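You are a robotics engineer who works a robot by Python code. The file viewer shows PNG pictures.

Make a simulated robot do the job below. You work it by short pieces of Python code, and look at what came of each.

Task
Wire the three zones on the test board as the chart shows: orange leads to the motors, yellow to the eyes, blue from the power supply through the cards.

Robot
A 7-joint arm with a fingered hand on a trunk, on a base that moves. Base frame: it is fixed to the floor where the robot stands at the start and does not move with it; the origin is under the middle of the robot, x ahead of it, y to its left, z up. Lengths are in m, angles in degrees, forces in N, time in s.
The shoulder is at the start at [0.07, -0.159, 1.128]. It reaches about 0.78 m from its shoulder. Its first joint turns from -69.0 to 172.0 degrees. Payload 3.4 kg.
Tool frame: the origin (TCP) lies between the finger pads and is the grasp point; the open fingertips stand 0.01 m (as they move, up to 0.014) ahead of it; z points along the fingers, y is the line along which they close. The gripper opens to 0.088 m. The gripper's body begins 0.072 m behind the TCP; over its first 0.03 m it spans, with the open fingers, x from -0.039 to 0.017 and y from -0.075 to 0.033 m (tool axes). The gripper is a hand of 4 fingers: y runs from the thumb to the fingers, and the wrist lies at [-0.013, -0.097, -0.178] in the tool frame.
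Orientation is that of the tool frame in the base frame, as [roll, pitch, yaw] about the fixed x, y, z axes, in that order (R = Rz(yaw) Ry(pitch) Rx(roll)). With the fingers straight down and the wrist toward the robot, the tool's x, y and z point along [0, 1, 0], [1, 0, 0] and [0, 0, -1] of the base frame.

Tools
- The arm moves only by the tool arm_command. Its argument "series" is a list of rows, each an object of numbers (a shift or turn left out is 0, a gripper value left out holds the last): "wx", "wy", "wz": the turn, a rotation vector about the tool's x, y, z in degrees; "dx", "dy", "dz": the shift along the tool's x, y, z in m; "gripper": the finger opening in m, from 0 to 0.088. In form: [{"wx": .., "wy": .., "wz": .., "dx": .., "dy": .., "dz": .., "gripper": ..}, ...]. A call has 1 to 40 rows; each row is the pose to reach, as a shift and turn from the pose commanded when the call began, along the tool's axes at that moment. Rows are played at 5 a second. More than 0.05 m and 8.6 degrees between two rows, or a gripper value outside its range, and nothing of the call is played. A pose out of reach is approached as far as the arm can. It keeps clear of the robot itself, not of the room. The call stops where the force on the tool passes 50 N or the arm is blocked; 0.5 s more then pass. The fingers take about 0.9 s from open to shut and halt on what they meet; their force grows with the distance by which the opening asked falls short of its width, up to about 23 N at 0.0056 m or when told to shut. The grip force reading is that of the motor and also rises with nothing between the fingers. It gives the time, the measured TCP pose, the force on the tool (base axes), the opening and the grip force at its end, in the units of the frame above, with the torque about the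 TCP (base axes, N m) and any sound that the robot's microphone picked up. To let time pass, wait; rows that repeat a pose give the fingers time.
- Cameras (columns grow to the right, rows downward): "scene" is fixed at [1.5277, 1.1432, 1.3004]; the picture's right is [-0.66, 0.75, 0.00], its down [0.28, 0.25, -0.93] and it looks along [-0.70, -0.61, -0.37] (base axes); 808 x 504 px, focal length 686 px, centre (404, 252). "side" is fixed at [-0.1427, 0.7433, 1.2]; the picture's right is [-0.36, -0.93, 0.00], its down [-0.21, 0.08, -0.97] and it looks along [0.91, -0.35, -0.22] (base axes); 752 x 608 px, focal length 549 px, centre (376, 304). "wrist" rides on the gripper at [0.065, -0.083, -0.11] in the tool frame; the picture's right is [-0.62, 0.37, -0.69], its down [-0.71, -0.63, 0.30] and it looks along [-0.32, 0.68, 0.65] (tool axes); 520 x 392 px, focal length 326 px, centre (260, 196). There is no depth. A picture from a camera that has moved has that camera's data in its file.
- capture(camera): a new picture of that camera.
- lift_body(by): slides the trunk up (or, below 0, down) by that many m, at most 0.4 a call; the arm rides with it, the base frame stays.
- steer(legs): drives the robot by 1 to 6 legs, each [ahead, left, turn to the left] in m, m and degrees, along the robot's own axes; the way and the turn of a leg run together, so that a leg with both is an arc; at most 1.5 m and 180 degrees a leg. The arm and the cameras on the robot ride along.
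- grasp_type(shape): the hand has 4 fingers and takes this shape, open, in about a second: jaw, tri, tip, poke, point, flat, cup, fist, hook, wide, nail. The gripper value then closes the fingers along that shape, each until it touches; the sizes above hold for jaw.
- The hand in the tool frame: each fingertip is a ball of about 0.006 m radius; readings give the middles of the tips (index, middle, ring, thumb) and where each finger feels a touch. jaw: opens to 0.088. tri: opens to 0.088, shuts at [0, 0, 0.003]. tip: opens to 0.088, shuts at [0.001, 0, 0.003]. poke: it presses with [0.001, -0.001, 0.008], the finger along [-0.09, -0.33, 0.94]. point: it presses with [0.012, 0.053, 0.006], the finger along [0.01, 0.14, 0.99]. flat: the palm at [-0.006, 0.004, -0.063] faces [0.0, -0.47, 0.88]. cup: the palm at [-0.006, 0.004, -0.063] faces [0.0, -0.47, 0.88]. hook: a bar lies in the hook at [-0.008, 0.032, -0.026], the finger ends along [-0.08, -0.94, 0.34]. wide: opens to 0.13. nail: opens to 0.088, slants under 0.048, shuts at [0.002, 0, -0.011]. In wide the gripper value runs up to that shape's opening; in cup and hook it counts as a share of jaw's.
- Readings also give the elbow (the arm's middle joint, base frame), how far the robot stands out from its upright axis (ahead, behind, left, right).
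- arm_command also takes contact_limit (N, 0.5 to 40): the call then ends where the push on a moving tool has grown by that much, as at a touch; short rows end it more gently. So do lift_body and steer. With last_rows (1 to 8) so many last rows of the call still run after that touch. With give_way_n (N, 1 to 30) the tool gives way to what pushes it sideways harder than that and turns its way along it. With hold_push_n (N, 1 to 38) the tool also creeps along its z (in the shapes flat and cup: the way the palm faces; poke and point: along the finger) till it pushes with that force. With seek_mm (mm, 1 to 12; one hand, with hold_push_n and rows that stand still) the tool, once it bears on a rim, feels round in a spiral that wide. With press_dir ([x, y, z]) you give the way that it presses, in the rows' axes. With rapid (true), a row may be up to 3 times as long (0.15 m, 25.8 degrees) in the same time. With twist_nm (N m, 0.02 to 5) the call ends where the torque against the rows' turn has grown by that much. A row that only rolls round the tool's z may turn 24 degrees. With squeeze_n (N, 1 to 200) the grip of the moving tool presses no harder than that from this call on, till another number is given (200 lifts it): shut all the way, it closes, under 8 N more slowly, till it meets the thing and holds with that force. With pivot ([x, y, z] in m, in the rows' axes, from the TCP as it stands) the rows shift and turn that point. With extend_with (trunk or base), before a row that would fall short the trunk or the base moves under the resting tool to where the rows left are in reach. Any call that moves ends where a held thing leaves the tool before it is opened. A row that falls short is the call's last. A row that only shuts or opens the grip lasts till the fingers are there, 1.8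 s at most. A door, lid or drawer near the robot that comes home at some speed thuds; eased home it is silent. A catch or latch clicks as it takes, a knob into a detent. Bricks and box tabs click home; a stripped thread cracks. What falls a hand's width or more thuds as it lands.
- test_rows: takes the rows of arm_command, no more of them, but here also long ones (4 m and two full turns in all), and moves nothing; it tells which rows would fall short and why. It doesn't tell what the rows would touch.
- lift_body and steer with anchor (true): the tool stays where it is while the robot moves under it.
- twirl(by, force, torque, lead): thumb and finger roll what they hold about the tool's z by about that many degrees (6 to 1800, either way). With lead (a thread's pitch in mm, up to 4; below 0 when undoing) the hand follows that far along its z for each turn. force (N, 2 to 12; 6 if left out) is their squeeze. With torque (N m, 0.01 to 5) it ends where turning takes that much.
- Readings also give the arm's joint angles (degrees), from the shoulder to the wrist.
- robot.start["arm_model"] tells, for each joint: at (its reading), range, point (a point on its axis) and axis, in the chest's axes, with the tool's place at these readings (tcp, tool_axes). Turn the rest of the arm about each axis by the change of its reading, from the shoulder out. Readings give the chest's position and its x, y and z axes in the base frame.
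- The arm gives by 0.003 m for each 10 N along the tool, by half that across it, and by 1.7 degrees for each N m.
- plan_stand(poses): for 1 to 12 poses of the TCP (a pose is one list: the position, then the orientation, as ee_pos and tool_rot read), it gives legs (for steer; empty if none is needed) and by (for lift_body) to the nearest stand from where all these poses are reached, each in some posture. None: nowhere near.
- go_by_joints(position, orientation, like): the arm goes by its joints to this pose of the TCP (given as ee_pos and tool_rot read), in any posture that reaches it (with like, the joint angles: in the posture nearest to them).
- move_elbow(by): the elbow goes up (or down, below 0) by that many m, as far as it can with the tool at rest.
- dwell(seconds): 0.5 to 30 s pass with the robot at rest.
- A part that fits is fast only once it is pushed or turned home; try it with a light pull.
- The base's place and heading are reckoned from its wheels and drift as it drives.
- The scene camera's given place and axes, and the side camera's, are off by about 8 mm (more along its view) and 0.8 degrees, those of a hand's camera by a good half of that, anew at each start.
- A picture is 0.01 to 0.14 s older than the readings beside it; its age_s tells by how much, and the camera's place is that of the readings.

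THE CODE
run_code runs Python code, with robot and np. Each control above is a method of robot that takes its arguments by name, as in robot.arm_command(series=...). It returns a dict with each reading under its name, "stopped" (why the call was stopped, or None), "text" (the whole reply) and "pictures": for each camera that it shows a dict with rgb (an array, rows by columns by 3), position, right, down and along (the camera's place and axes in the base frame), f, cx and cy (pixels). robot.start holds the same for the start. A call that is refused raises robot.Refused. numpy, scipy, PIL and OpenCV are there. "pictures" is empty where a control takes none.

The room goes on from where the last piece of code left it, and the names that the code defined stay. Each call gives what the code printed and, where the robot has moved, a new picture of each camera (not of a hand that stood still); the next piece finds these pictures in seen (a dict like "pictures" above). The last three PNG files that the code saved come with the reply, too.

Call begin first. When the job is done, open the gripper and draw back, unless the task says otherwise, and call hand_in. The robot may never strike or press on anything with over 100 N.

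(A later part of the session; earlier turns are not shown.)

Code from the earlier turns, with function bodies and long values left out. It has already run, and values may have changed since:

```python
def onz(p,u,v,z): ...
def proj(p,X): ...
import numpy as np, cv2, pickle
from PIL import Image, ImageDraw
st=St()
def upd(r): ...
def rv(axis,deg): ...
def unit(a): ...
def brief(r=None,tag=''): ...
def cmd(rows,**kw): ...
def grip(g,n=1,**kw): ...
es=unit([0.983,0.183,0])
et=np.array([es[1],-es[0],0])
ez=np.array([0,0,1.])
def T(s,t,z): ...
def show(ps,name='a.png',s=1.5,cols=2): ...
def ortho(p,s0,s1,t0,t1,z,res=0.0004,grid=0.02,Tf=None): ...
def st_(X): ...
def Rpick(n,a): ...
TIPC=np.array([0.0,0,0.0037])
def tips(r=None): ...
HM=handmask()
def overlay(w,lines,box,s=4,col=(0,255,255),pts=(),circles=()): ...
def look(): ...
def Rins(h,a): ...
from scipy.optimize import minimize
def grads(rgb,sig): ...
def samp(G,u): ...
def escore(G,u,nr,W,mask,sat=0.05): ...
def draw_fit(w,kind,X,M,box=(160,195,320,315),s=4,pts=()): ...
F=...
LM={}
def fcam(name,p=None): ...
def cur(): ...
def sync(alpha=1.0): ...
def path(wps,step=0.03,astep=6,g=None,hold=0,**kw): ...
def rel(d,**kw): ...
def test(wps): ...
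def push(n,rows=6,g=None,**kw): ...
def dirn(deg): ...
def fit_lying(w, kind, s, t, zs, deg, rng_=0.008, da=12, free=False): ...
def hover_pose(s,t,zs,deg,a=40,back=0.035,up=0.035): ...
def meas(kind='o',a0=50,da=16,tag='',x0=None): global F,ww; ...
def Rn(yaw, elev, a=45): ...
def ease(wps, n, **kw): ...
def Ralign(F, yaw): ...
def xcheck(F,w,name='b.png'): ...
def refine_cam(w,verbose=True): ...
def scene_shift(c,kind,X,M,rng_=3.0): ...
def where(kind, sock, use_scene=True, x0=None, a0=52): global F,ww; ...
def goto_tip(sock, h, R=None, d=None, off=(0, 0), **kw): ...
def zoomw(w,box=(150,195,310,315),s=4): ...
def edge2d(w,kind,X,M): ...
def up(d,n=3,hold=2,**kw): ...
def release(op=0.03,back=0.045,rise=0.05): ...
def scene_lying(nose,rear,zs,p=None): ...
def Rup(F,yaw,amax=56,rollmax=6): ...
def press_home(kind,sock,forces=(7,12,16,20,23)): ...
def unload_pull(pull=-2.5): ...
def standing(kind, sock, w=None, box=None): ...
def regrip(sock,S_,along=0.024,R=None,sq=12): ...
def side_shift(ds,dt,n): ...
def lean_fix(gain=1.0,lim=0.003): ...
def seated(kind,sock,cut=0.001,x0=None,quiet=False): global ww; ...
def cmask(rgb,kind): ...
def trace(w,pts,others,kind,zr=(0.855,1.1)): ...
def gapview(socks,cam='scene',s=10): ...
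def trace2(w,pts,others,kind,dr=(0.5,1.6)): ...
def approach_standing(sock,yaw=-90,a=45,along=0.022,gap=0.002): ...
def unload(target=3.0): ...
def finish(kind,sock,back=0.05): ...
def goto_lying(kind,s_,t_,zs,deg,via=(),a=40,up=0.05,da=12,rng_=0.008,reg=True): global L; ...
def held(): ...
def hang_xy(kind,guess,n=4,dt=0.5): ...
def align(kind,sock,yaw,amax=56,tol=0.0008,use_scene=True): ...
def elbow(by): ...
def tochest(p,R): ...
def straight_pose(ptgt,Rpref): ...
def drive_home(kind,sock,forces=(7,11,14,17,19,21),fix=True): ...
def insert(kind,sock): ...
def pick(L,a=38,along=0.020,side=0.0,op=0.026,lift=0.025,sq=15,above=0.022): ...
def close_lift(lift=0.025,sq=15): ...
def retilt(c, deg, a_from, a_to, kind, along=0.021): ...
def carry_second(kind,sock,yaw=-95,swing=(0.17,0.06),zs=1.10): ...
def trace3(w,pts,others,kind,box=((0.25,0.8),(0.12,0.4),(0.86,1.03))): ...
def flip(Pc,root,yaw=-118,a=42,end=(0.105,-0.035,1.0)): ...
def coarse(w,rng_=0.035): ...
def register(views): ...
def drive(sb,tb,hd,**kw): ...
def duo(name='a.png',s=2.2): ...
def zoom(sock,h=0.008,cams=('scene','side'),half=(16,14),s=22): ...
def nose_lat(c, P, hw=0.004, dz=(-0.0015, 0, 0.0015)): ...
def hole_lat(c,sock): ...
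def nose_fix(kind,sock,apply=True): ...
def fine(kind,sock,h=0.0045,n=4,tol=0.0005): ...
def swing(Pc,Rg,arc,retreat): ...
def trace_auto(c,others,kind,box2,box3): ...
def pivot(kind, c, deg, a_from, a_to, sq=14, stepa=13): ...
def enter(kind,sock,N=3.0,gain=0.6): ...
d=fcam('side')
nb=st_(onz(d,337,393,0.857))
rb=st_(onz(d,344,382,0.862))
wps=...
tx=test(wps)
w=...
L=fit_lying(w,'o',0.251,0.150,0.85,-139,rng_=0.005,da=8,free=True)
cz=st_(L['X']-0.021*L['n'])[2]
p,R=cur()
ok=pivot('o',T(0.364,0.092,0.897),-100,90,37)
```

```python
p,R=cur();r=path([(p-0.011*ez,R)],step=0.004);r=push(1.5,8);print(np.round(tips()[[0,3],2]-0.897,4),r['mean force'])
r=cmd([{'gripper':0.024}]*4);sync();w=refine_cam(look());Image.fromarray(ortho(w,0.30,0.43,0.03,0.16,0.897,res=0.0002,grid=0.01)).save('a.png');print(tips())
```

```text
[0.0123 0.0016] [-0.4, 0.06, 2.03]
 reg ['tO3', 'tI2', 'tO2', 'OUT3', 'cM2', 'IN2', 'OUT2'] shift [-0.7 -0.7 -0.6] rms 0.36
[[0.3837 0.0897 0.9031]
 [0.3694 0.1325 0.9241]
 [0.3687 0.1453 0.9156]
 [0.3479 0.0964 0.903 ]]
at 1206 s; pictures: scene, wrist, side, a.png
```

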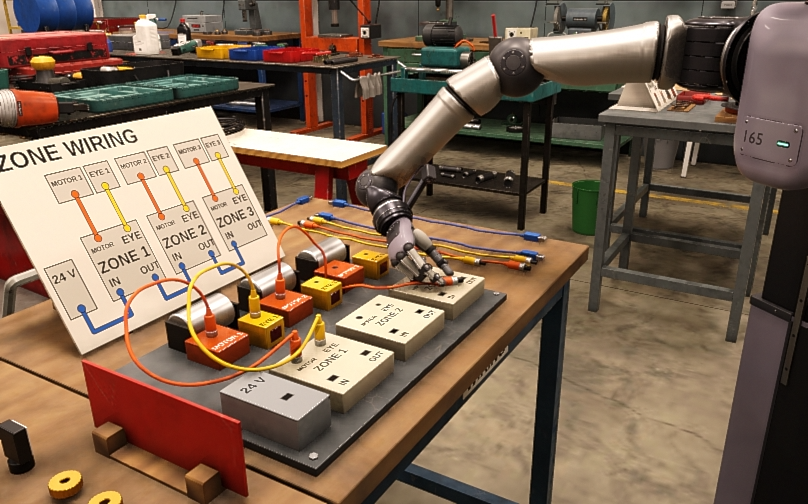

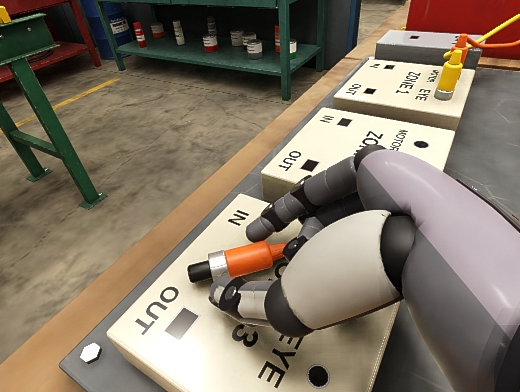

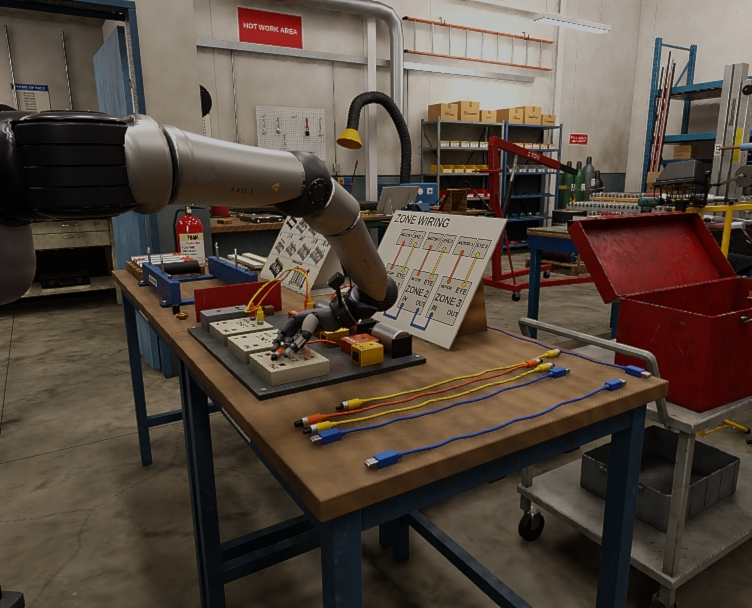

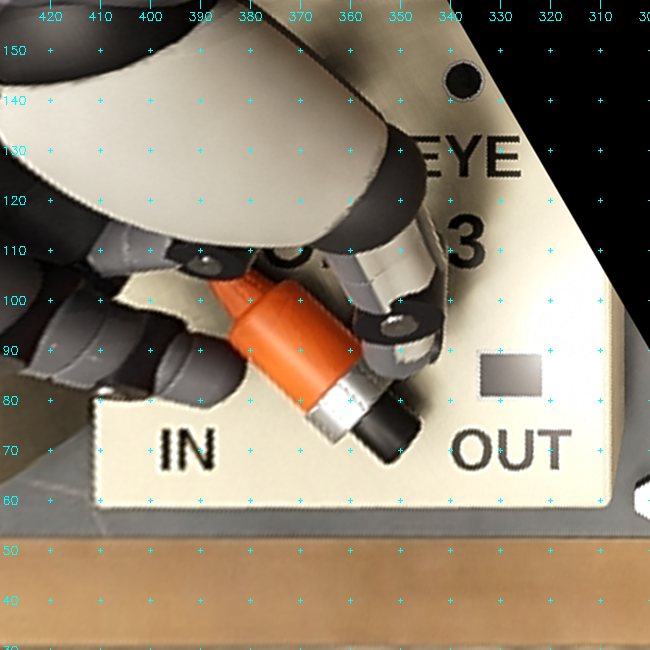

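```python
L=fit_lying(w,'o',0.369,0.089,0.89,-134,rng_=0.005,da=8);show([L['im']],s=1)
p,R=cur();path([(p+0.03*ez,R)],step=0.008,hold=1)
for d_ in(-124,-134):
  for a_ in (40,44,48):
    R=Rpick(dirn(d_),a_);cc=L['X']-0.02*L['n']
    print(d_,a_,test([(cc-R@TIPC+0.03*ez,R),(cc-R@TIPC,R)])[:230])
```

```text
lying [ 367.6   89.5 -136.4    1.4    0.1    0. ] score 75
-124 40 would fall short: row 2 (row 2: the arm is stretched; short by 0.011 m and 0.0 degrees; the last pose is in reach with the trunk moved by -0.05 m; with extend_with the robot looks for a place from which the rows are in reach)

-124 44 ok
-124 48 ok
-134 40 would fall short: row 1, 2 (row 1: joint 6 at its end (1 is at the shoulder); short by 0.003 m and 6.0 degrees; the last pose is in reach with the trunk moved by -0.05 m; with extend_with the robot looks for a place from which the
-134 44 would fall short: row 2 (row 2: joint 6 at its end (1 is at the shoulder); short by 0.019 m and 0.0 degrees; the last pose is in reach with the trunk moved by -0.05 m; with extend_with the robot looks for a place from which the ro
-134 48 ok
at 1208 s; pictures: scene, wrist, side, a.png
```

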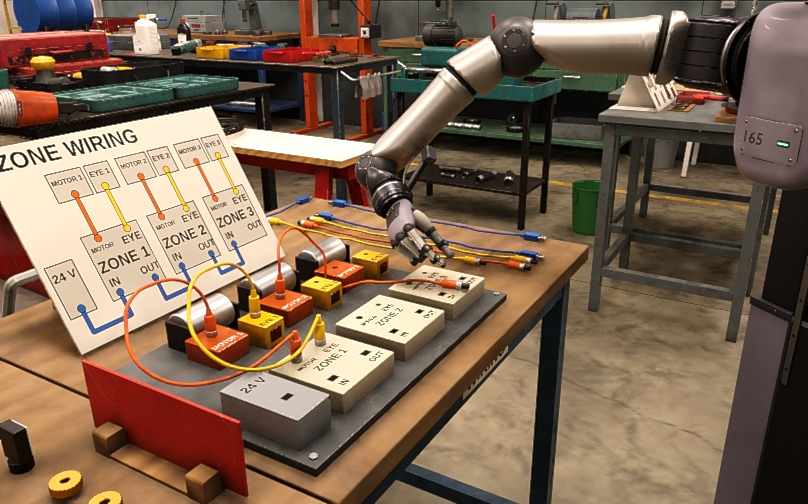

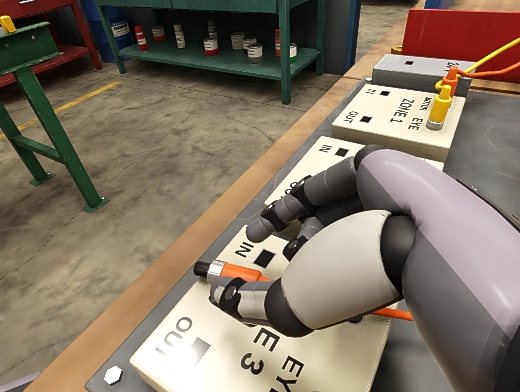

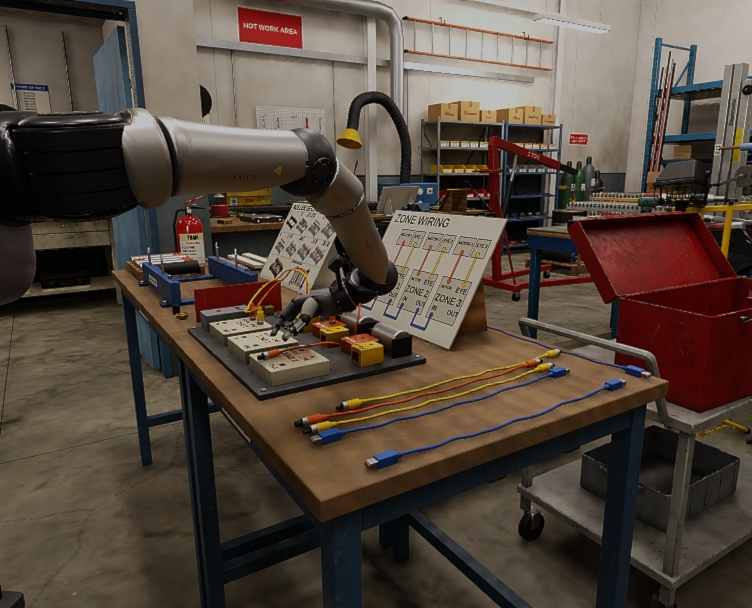

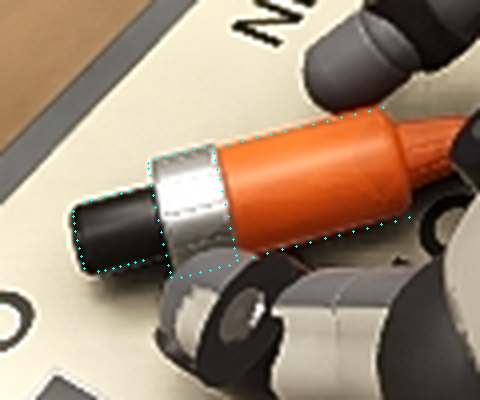

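```python
w=refine_cam(look());Image.fromarray(ortho(w,0.30,0.43,0.03,0.16,0.897,res=0.0002,grid=0.01)).save('b.png')
c=fcam('scene');s_,t_,dg=scene_lying((468.5,286.5),(446,283),0.89,c);print(s_,t_,dg)
L=fit_lying(w,'o',s_,t_,0.89,dg,rng_=0.008,da=14,free=True);print(st_(L['X']),np.array([es,et,ez])@L['n'])
def xlying(L,kind):
    ims=[L['im']]
    for cam in(fcam('scene'),fcam('side')):
        u=proj(cam,L['X']-0.01*L['n']).astype(int);ims.append(draw_fit(cam,kind,L['X'],L['M'],(u[0]-24,u[1]-20,u[0]+24,u[1]+20),10))
    show(ims,s=1,cols=3)
xlying(L,'o')
```

```text
reg ['tI2'] shift [ 0.2 -0.1  0.3] rms 0.04
0.3713259086076173 0.07469709542829553 -98.06125239849449
lying [360.4  86.4 -81.4   7.6  -0.9  -3. ] score 34
[0.3628 0.0708 0.8983] [ 0.1474 -0.9801  0.1326]
at 1209 s; pictures: b.png, a.png
```

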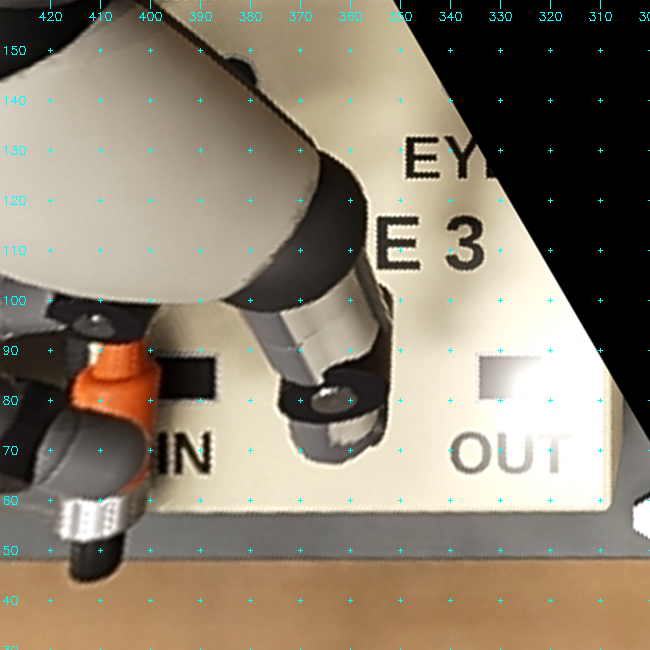

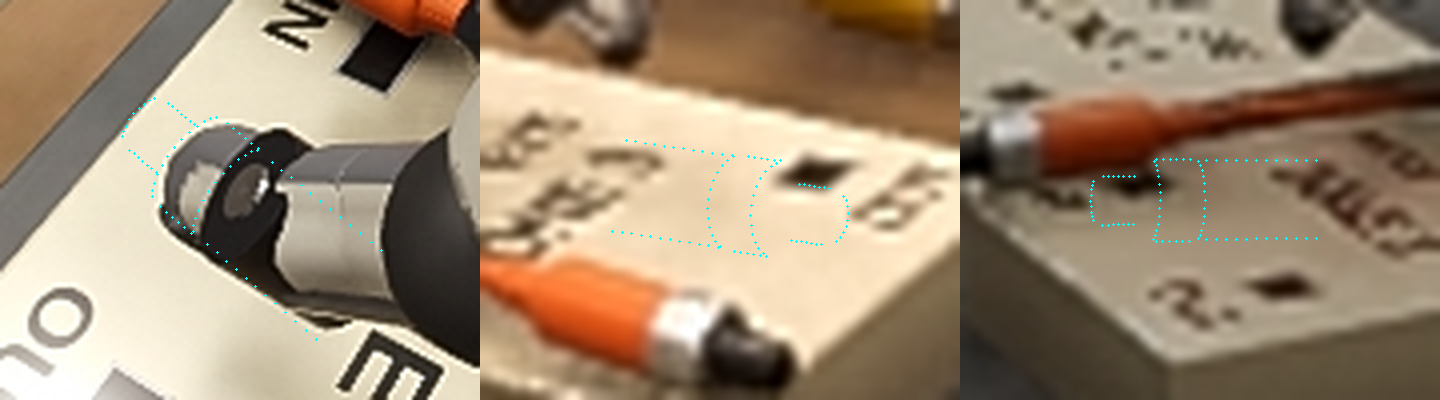

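```python
upd(robot.dwell(seconds=2));w=look();Image.fromarray(ortho(w,0.34,0.50,0.0,0.16,0.897,res=0.0002,grid=0.01)).save('b.png');duo()
```

```text
at 1211 s; pictures: scene, wrist, side, b.png, a.png
```

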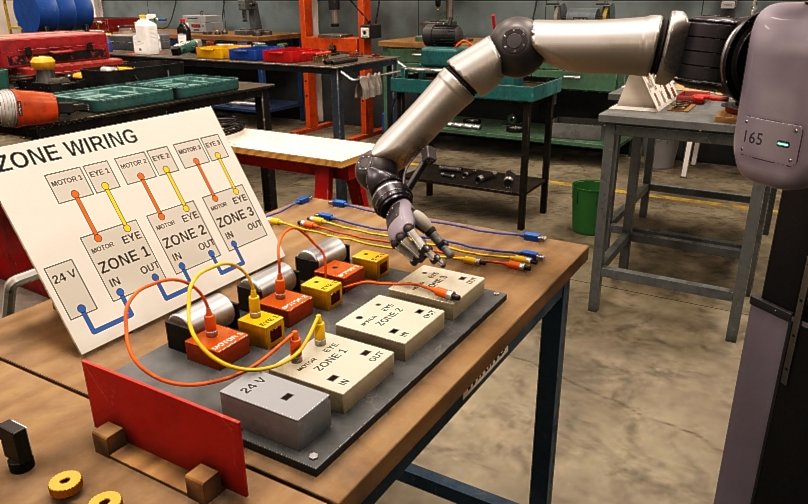

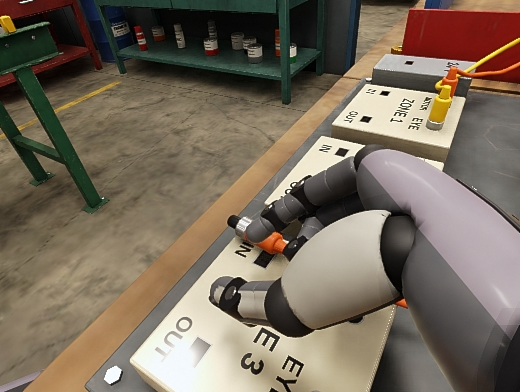

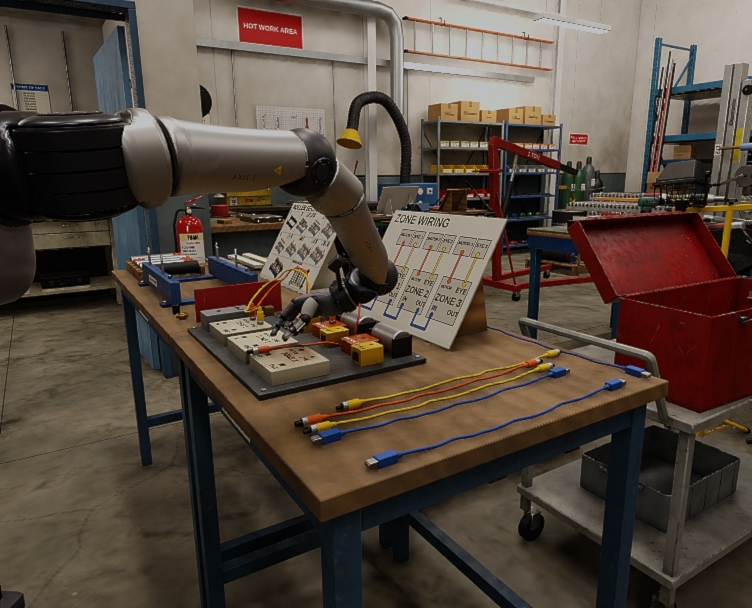

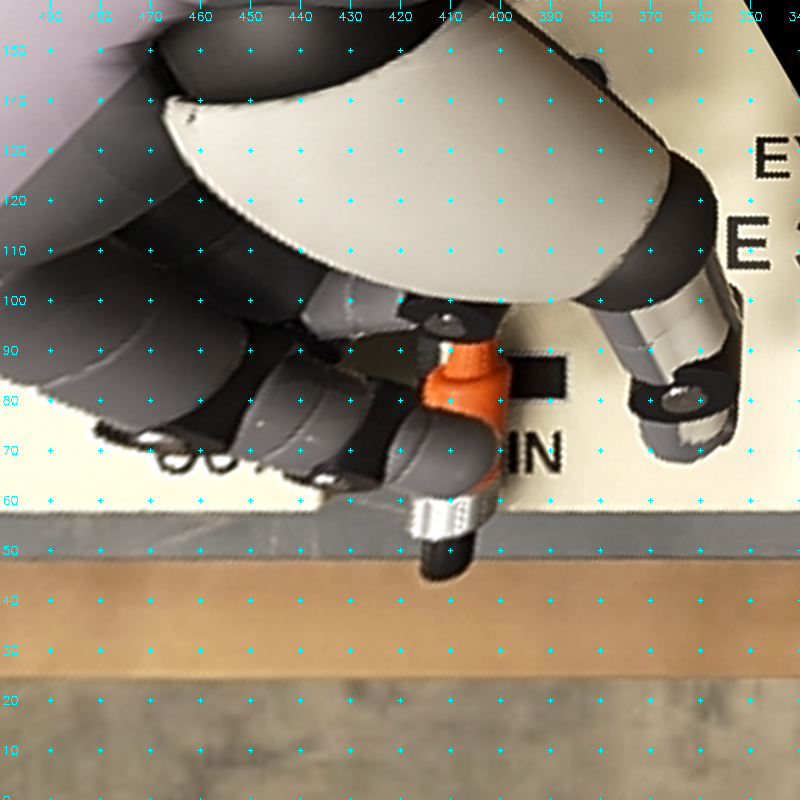

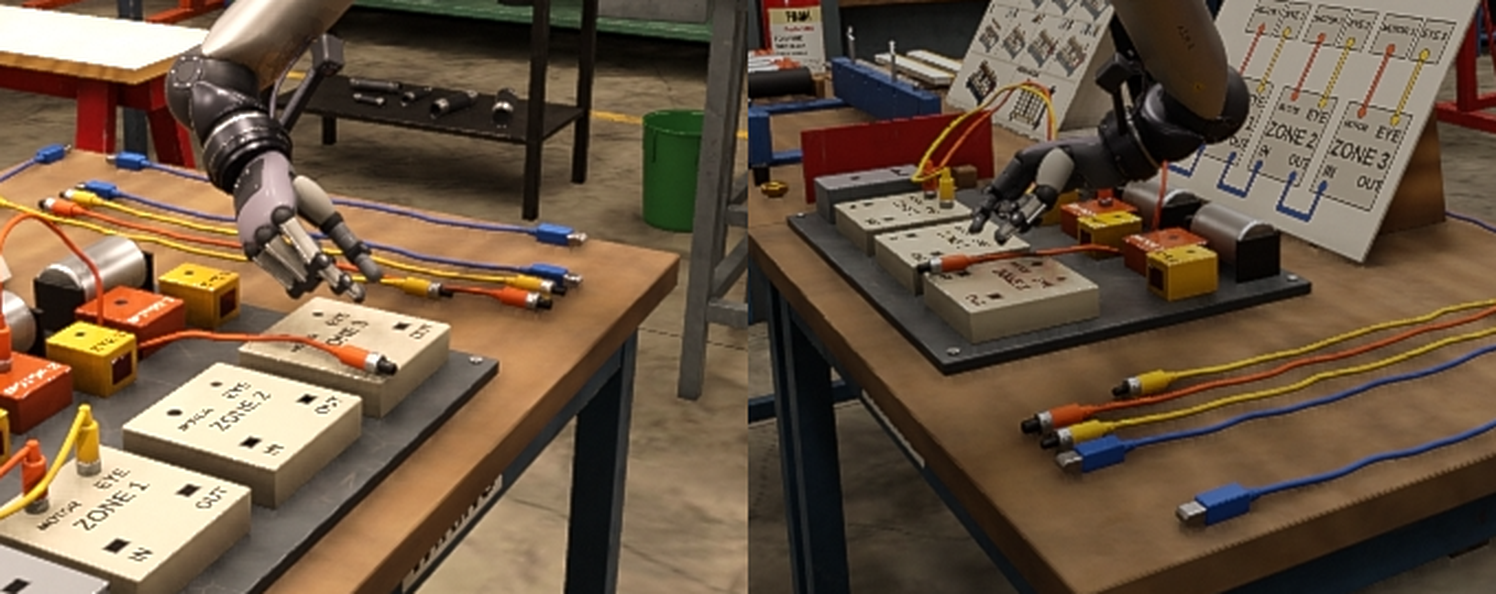

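```python
hp=hover_pose(0.407,0.074,0.89,-85,a=42,up=0.045,back=0.035);print(test([hp]));path([hp],hold=3)
w=refine_cam(look());L=fit_lying(w,'o',0.407,0.074,0.89,-85,rng_=0.006,da=10,free=True);print(st_(L['X']),np.array([es,et,ez])@L['n']);xlying(L,'o')
```

```text
ok
 reg ['tI2', 'tO2', 'cM3', 'IN3', 'IN2', 'OUT2'] shift [-0.  -0.1  0.2] rms 0.1
lying [410.7  70.  -85.3   5.6  -4.8  -0. ] score 94
[0.412  0.0542 0.8938] [ 0.0822 -0.9918  0.0976]
at 1213 s; pictures: scene, wrist, side, a.png
```

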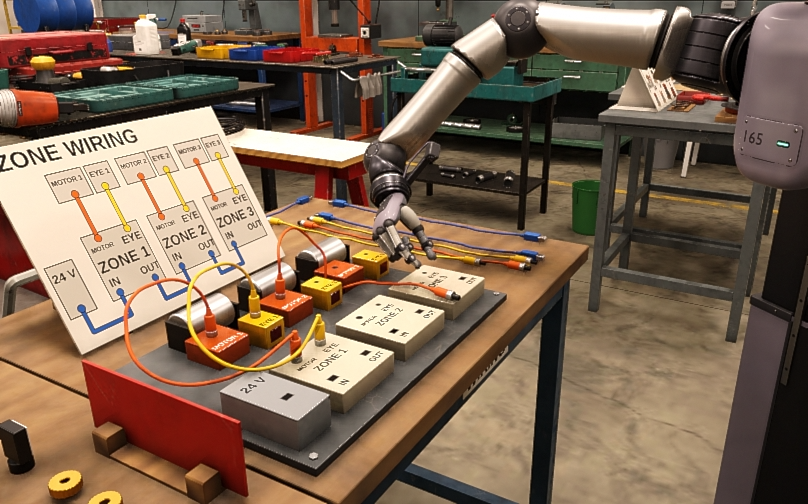

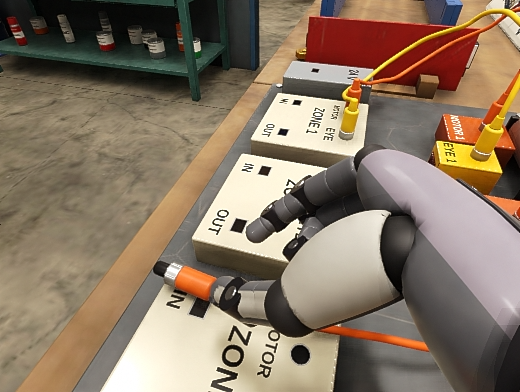

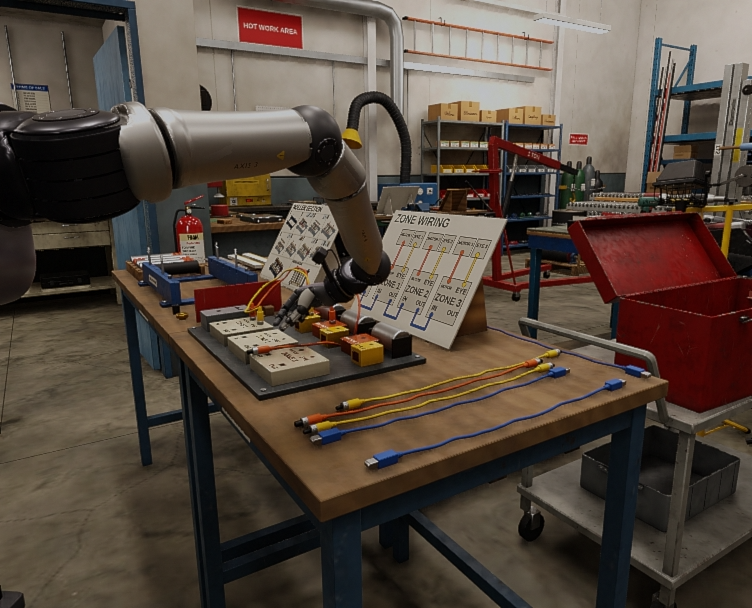

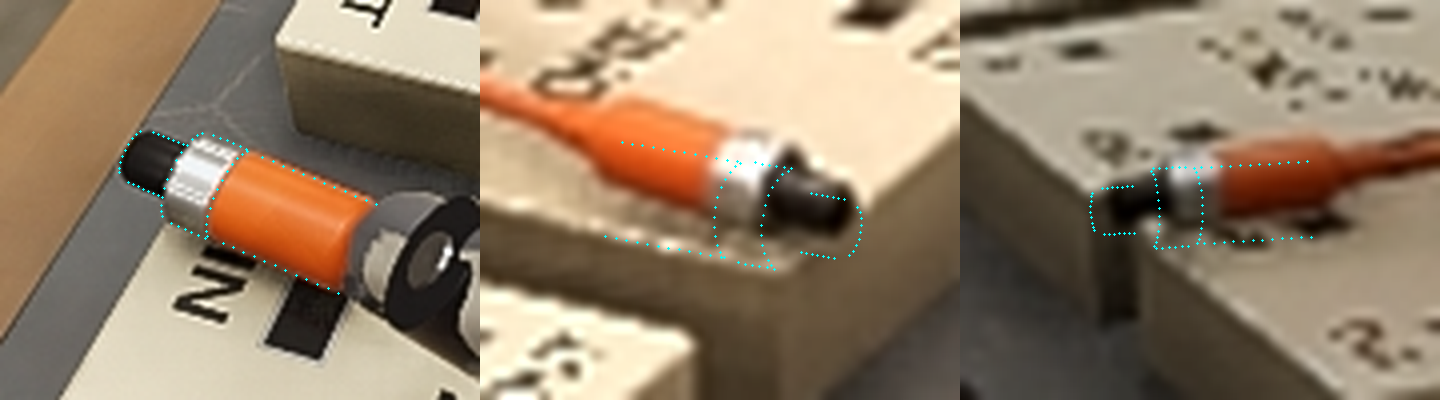

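```python
def fit3(kind,w,b0,deg,el=0,roll=False,wts=(1,0.8,0.5),span=4):
    cams=[w,fcam('scene'),fcam('side')];mask=cv2.GaussianBlur(HM.astype(np.float32),(0,0),1)
    def XM(x):
        n=dirn(x[3])*np.cos(np.radians(x[4]))+ez*np.sin(np.radians(x[4]));y=dirn(x[3]+90);M=np.array([np.cross(y,n),y,n]).T
        if roll: M=M@rv([0,0,1],x[5])
        return T(*(np.array(b0)+x[:3]*1e-3)),M
    def cost(x,Gs):
        X,M=XM(x);c=0
        for i,(cam,G) in enumerate(zip(cams,Gs)):
            u,nr,W=edge2d(cam,kind,X,M)
            if i==0: W=W*(1-samp(mask[...,None],u)[:,0]*0.9)
            c-=wts[i]*escore(G,u,nr,W,None)
        return c
    G2=[grads(c['rgb'],s) for c,s in zip(cams,(1.6,0.9,0.8))];G1=[grads(c['rgb'],0.6) for c in cams]
    g=(-span,0,span);C=[np.array([a,b,z,deg+dd,el+de]+([0.] if roll else [])) for a in g for b in g for z in(-2,0,2,4) for dd in(-6,0,6) for de in(-8,0,8)];C.sort(key=lambda x:cost(x,G2));res=[]
    for x in C[:4]:
        for G,sc in((G2,1),(G1,0.4)):
            o=minimize(cost,x,args=(G,),method='Nelder-Mead',options=dict(initial_simplex=np.vstack([x,x+np.diag([1.5,1.5,1.5,3,3]+([5] if roll else []))*sc]),xatol=0.03,fatol=0.01,maxfev=500));x=o.x
        res.append((o.fun,x))
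    res.sort(key=lambda a:a[0]);x=res[0][1];X,M=XM(x);print('fit3',np.round(st_(X),4),np.round(x[3:],1),round(-res[0][0]))
    u=proj(w,X-0.01*M[:,2]).astype(int)
    return dict(X=X,M=M,n=M[:,2],score=-res[0][0],kind=kind,deg=x[3],im=draw_fit(w,kind,X,M,(u[0]-60,u[1]-50,u[0]+60,u[1]+50),4))
L=fit3('o',w,(0.409,0.058,0.897),-85,-5);xlying(L,'o');print(st_(L['X']-0.02*L['n']))
```

```text
fit3 [0.4102 0.0562 0.8968] [-83.4   0.7] 211
[0.4079 0.0761 0.8966]
at 1213 s; pictures: a.png
```

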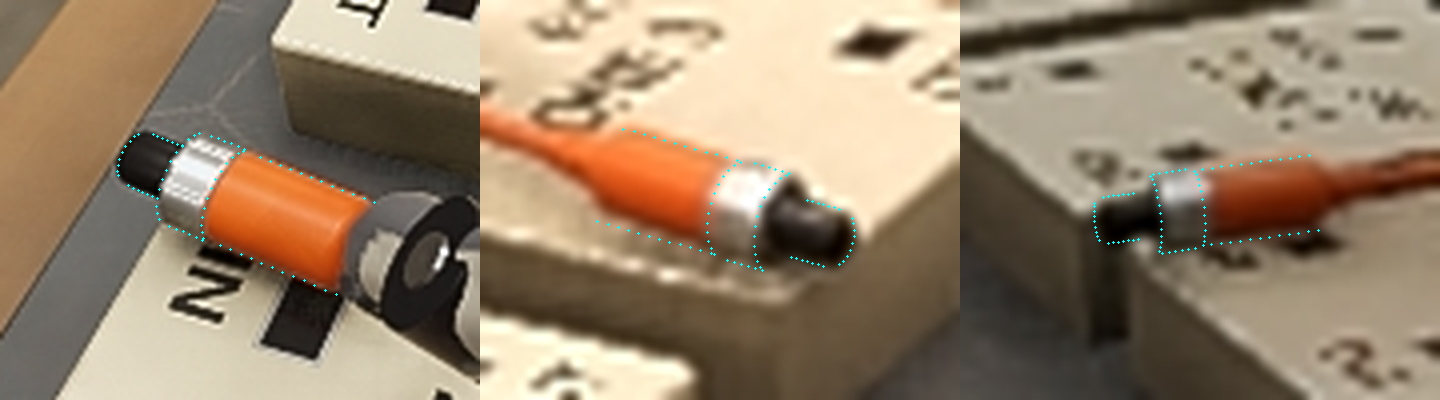

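```python
def pick_air(L,a=39,along=0.020,op=0.024,dz=0.0008,sq=8,lift=0.02):
    n=unit(L['n']*[1,1,0]);el=np.degrees(np.arcsin(L['n'][2]));R=Rpick(n,a-el);c=L['X']-along*L['n']+dz*ez
    tx=test([(c-R@TIPC+0.02*ez,R),(c-R@TIPC,R)])
    if tx!='ok': print(tx);return False
    grip(op);path([(c-R@TIPC+0.02*ez,R)],step=0.012);r=path([(c-R@TIPC,R)],step=0.004,contact_limit=3,hold=2)
    print(r['stopped'],np.round(tips()[[0,3]]-st_(c),4),r.get('touch'))
    if tips()[[0,3],2].mean()-st_(c)[2]>0.002: return False
    r=cmd([{'gripper':0.0}]*4,squeeze_n=5);r=cmd([{'gripper':0.0}]*2,squeeze_n=sq);r=rel([0,0,lift],step=0.006,hold=2);print('lifted',r['gripper_width'],r['gripper_force'],r.get('touch'))
    return held()
ok=pick_air(L);print(ok)
if ok: meas('o',a0=42)
```

```text
None [[ 0.0171  0.0014 -0.0007]
 [-0.0191 -0.0023 -0.0008]] [None, None, None, [-0.0041, -0.0204, 0.0099]]
lifted 0.0048 3.7 [[0.0004, 0.0061, 0.0038], None, None, [0.0015, -0.0075, 0.0026]]
True
 [45.9  5.4 -0.4 18.4 -1.3 -0.6] 102 tip [0.409  0.0476 0.9197] n s,t,z [ 0.024 -0.991  0.131]
at 1220 s; pictures: scene, wrist, side
```

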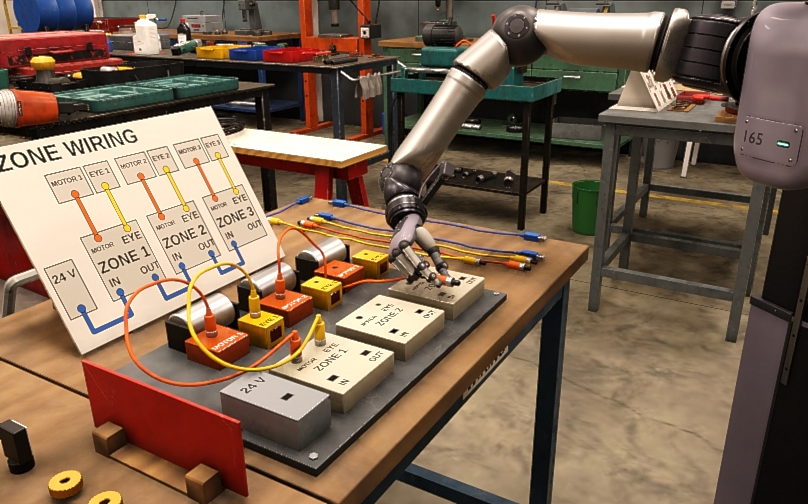

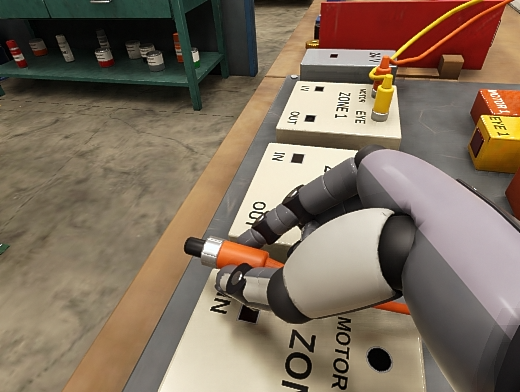

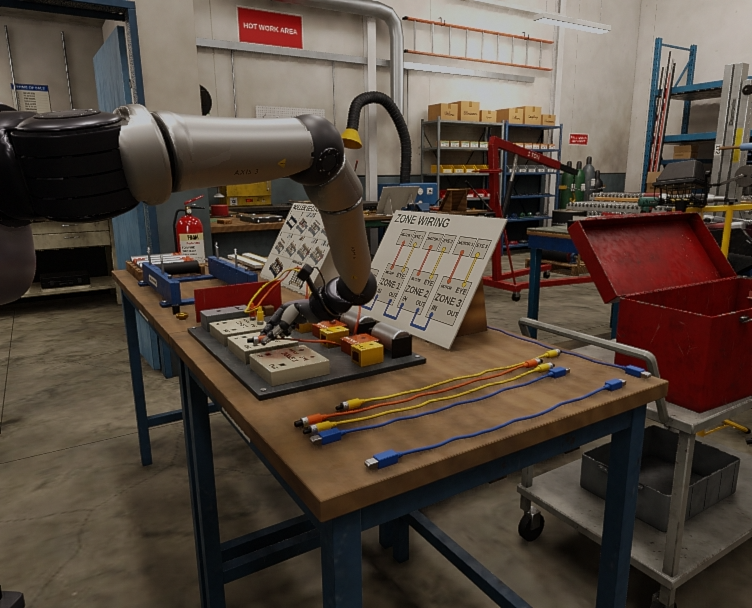

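```python
cmd([{'gripper':0.0}]*3,squeeze_n=12);a=F['x'][0]
wps=[(T(0.43,0.09,0.99),Rn(-88,-10,a)),(T(0.49,0.11,1.05),Rn(-92,-45,a)),(T(0.535,0.125,1.02),Rn(-95,-80,a))]
tx=test(wps);print(tx)
if tx=='ok':
    r=ease(wps,28,hold=2);meas('o',x0=F['x'],a0=F['x'][0]);Ri=Rup(F,-95);brief()
    wps=[(T(*LM['cM2'])+0.03*ez-Ri@F['tip'],Ri)];tx=test(wps+[(T(*LM['cM2'])-0.012*ez-Ri@F['tip'],Ri)]);print(tx)
    if tx=='ok':
        ease(wps,12,hold=3);where('o','cM2',x0=F['x'],a0=F['x'][0]);show([st.im],s=1)
```

```text
ok
 [51.5  4.4  0.1 17.8 -1.6 -1. ] 99 tip [0.5325 0.1196 0.9895] n s,t,z [-0.099 -0.265 -0.959]
 p [0.972, 0.6075, 1.02] [179.8, 35.6, 109.0] F [-0.2, 0.0, 0.0] w 0.0048 5.3 q [135, 13, 8, 102, 15, 16, -80]  {'mean force': [0.13, 0.14, -0.15], 'touch': [[-0.0005, 0.0058, 0.0039], None, None, [0.0003, -0.0071, 0.0027]]}
ok
 reg ['tM2', 'tZ2', 'tI2', 'bM2', 'tM1', 'tE1', 'tZ1', 'tO1', 'cM2', 'cE2', 'IN2', 'IN1', 'OUT1', '24V'] shift [ 0.2 -1.1  0.4] rms 0.24
 scene shift [-1.   0.2] q 1.19
 fit [51.3  3.8 -0.1 17.6 -1.1 -1.1] 89 | tip-socket mm [-0.8 -2.9 29.8] -> [-0.3 -2.1 29.6] | lean s,t [ 0.6 -0.1] | cam z 0.963
at 1230 s; pictures: scene, wrist, side, a.png
```

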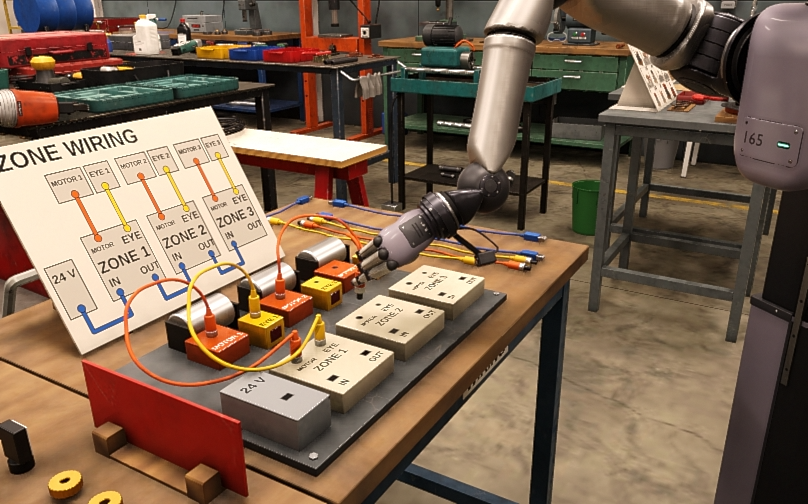

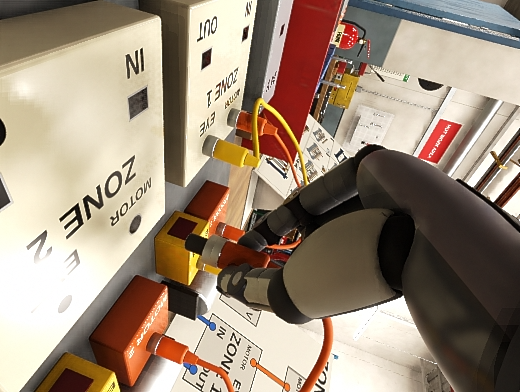

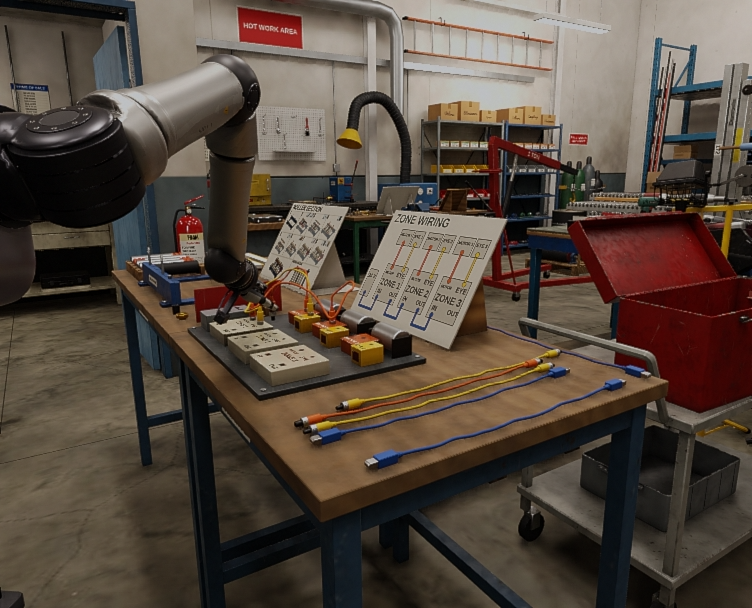

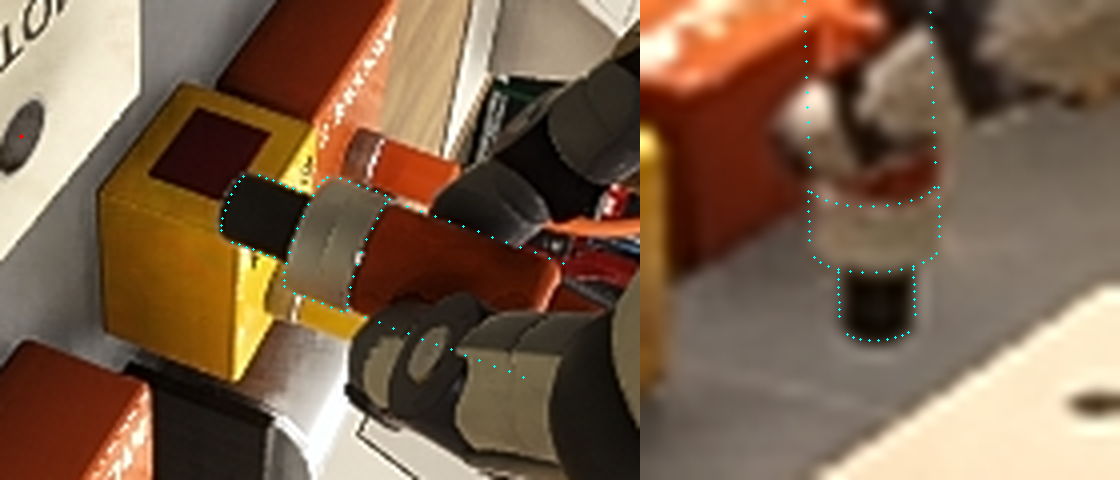

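```python
def fine(kind,sock,h=0.0045,n=3,tol=0.0006,gain=0.75):
    for i in range(n):
        where(kind,sock,x0=F['x'],a0=F['x'][0]);d=nose_fix(kind,sock)
        if np.hypot(*d)<tol: return True
        if i<n-1:
            if np.hypot(*d)<0.0015: st.d[:2]*=gain
            goto_tip(sock,h)
    return np.hypot(*d)<0.0014
def plug_in(kind,sock,tries=3):
    goto_tip(sock,0.008);where(kind,sock,x0=F['x'],a0=F['x'][0]);nose_fix(kind,sock);goto_tip(sock,0.0045)
    for k in range(tries):
        if not fine(kind,sock): print('not centred');continue
        im0=enter(kind,sock)
        if st.d[2]<0.0080: break
        print('on the rim');up(0.005,2,3)
    else: Image.fromarray(zoom(sock)).save('b.png');return False
    ok,im=drive_home(kind,sock,forces=(6,9,12,14.5,17,19,21));ims=[im0,im]
    if ok: ims.append(finish(kind,sock))
    show(ims,s=0.8,cols=3);return ok
print(plug_in('o','cM2'))
```

```text
reg ['tM2', 'tE2', 'tZ2', 'tI2', 'bM2', 'tM1', 'tE1', 'tZ1', 'tI1', 'tO1', 'cM2', 'cE2', 'IN2', 'OUT2', 'IN1', 'OUT1', '24V'] shift [ 0.1 -0.7  0.4] rms 0.52
 scene shift [-1.7  0. ] q 1.34
 fit [53.5  4.2  0.4 17.7 -1.2 -1.2] 100 | tip-socket mm [-0.8 -1.   7. ] -> [0.1 0.2 6.7] | lean s,t [ 0.2 -2. ] | cam z 0.939
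   nose [0.6 0.8]  scene -1.0 (w 8.4 q 89) side 0.6 (w 8.4 q 55) wrist 0.0
 reg ['tM2', 'tE2', 'tZ2', 'tI2', 'bM2', 'tM1', 'tE1', 'tZ1', 'tI1', 'tO1', 'cM2', 'cE2', 'IN2', 'OUT2', 'IN1', 'OUT1', '24V'] shift [-0.2 -1.   0.5] rms 0.68
 scene shift [-1.7  0. ] q 1.29
 fit [54.2  4.9 -0.2 17.8 -1.2 -1.2] 101 | tip-socket mm [-1.1 -2.3  5.8] -> [-0.2 -1.1  5.5] | lean s,t [-0.6 -2.5] | cam z 0.938
   nose [ 0.5 -0.5]  scene 0.1 (w 7.7 q 138) side -0.9 (w 8.0 q 47) wrist -0.5
 reg ['tM2', 'tE2', 'tZ2', 'tI2', 'bM2', 'tM1', 'tE1', 'tZ1', 'tI1', 'tO1', 'cM2', 'cE2', 'IN2', 'OUT2', 'IN1', 'OUT1', '24V'] shift [-0.1 -0.6  0.6] rms 0.52
 scene shift [-1.7  0.2] q 1.2
 fit [54.6  5.  -0.2 17.9 -1.5 -1.1] 103 | tip-socket mm [-1.9 -1.7  4.8] -> [-1.  -0.4  4.4] | lean s,t [-0.7 -3. ] | cam z 0.937
   nose [-0.5  0.2]  scene 0.1 (w 7.7 q 155) side 0.5 (w 7.6 q 55) wrist 0.5
entry [0.48, 0.16, 1.34]  sank 3.9
   fit [49.3  7.3 -0.2 17.4 -0.8  0.4] 80 | gap 7.0 off [ 0.  -0.1] | lean [-2.6  2.4]
6 N shift [-1.   0.9] F [ 0.2 -0.4  4.2]  
   fit [51.1  3.1 -0.1 16.4 -1.1  0. ] 72 | gap 5.9 off [ 0.  -0.1] | lean [1.7 0.3]
9 N shift [0.6 0.1] F [ 0.2 -0.3  7.6]  
   fit [54.9  4.5 -1.6 16.1 -2.3  0.4] 60 | gap 4.1 off [ 0.4 -0.5] | lean [-0.1 -3.2]
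12 N shift [-0. -1.] F [-0.   0.2 11.2]  
   fit [51.3  6.4 -0.3 15.8 -2.2  0.5] 61 | gap 3.5 off [-0.3  0.2] | lean [-1.5  0.7]
14.5 N shift [-0.4  0.2] F [ 0.4  0.8 11.6] snap 
   fit [55.6  7.2 -1.  15.4 -2.4  0.6] 54 | gap -0.7 off [ 0.  -0.1] | lean [-2.5 -3.4]
 standing cM2 lean [5.  3.6] gap mm 1.0 [-0.3 -0.4] 61
True
at 1255 s; pictures: scene, wrist, side, a.png
```

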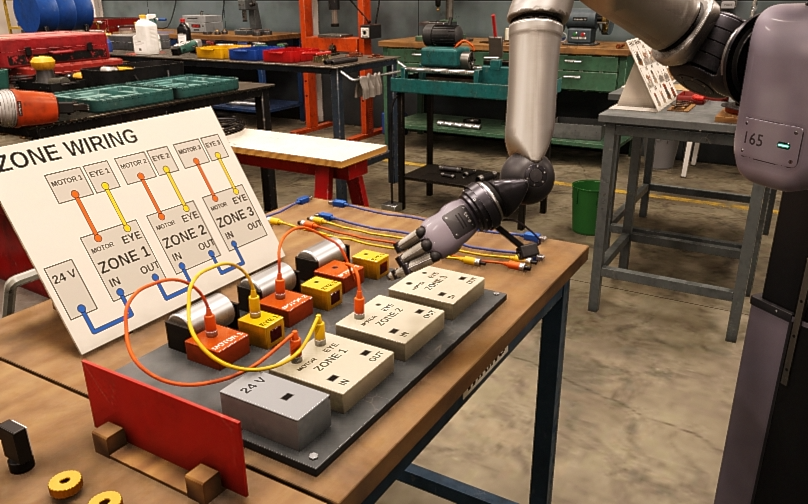

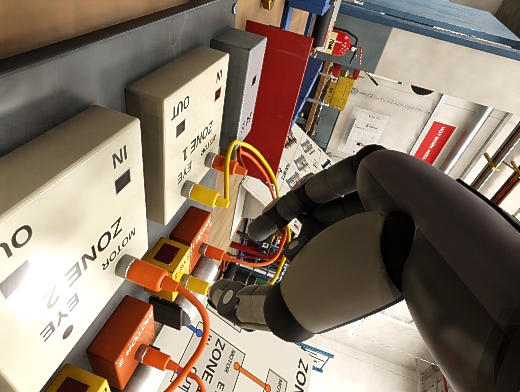

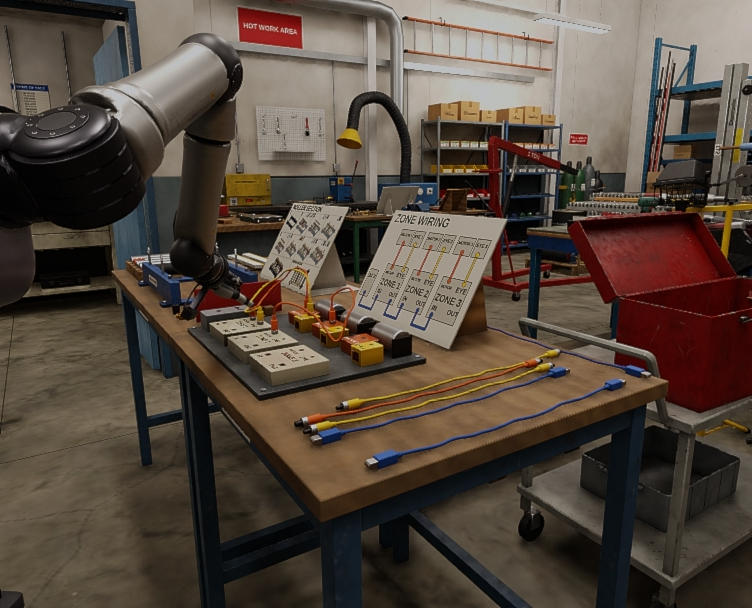

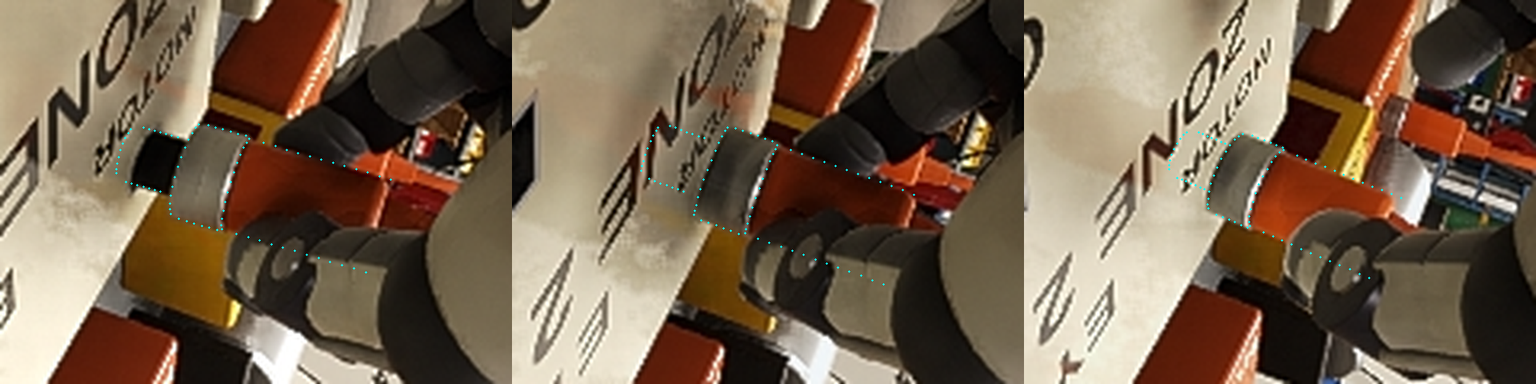

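```python
Rg=Rins(dirn(-95),35);wps=[(T(0.46,0.06,1.04),Rins(dirn(-95),45)),(T(0.42,0.15,1.05),Rg)];print(test(wps));path(wps,hold=3)
w=refine_cam(look());c=fcam('scene');d=fcam('side')
Image.fromarray(overlay(w,[],(0,0,520,392),2)).save('b.png')
Image.fromarray(np.hstack([overlay(c,[],(260,205,400,325),6),cv2.resize(overlay(d,[],(255,270,375,373),7),(840,720))])).save('a.png')
```

```text
ok
 reg ['bM3', 'tM2', 'tE2', 'tZ2', 'tI2', 'tO2', 'cE2', 'IN2', 'OUT2'] shift [-0.1 -0.4  0.1] rms 0.25
at 1257 s; pictures: scene, wrist, side, b.png, a.png
```

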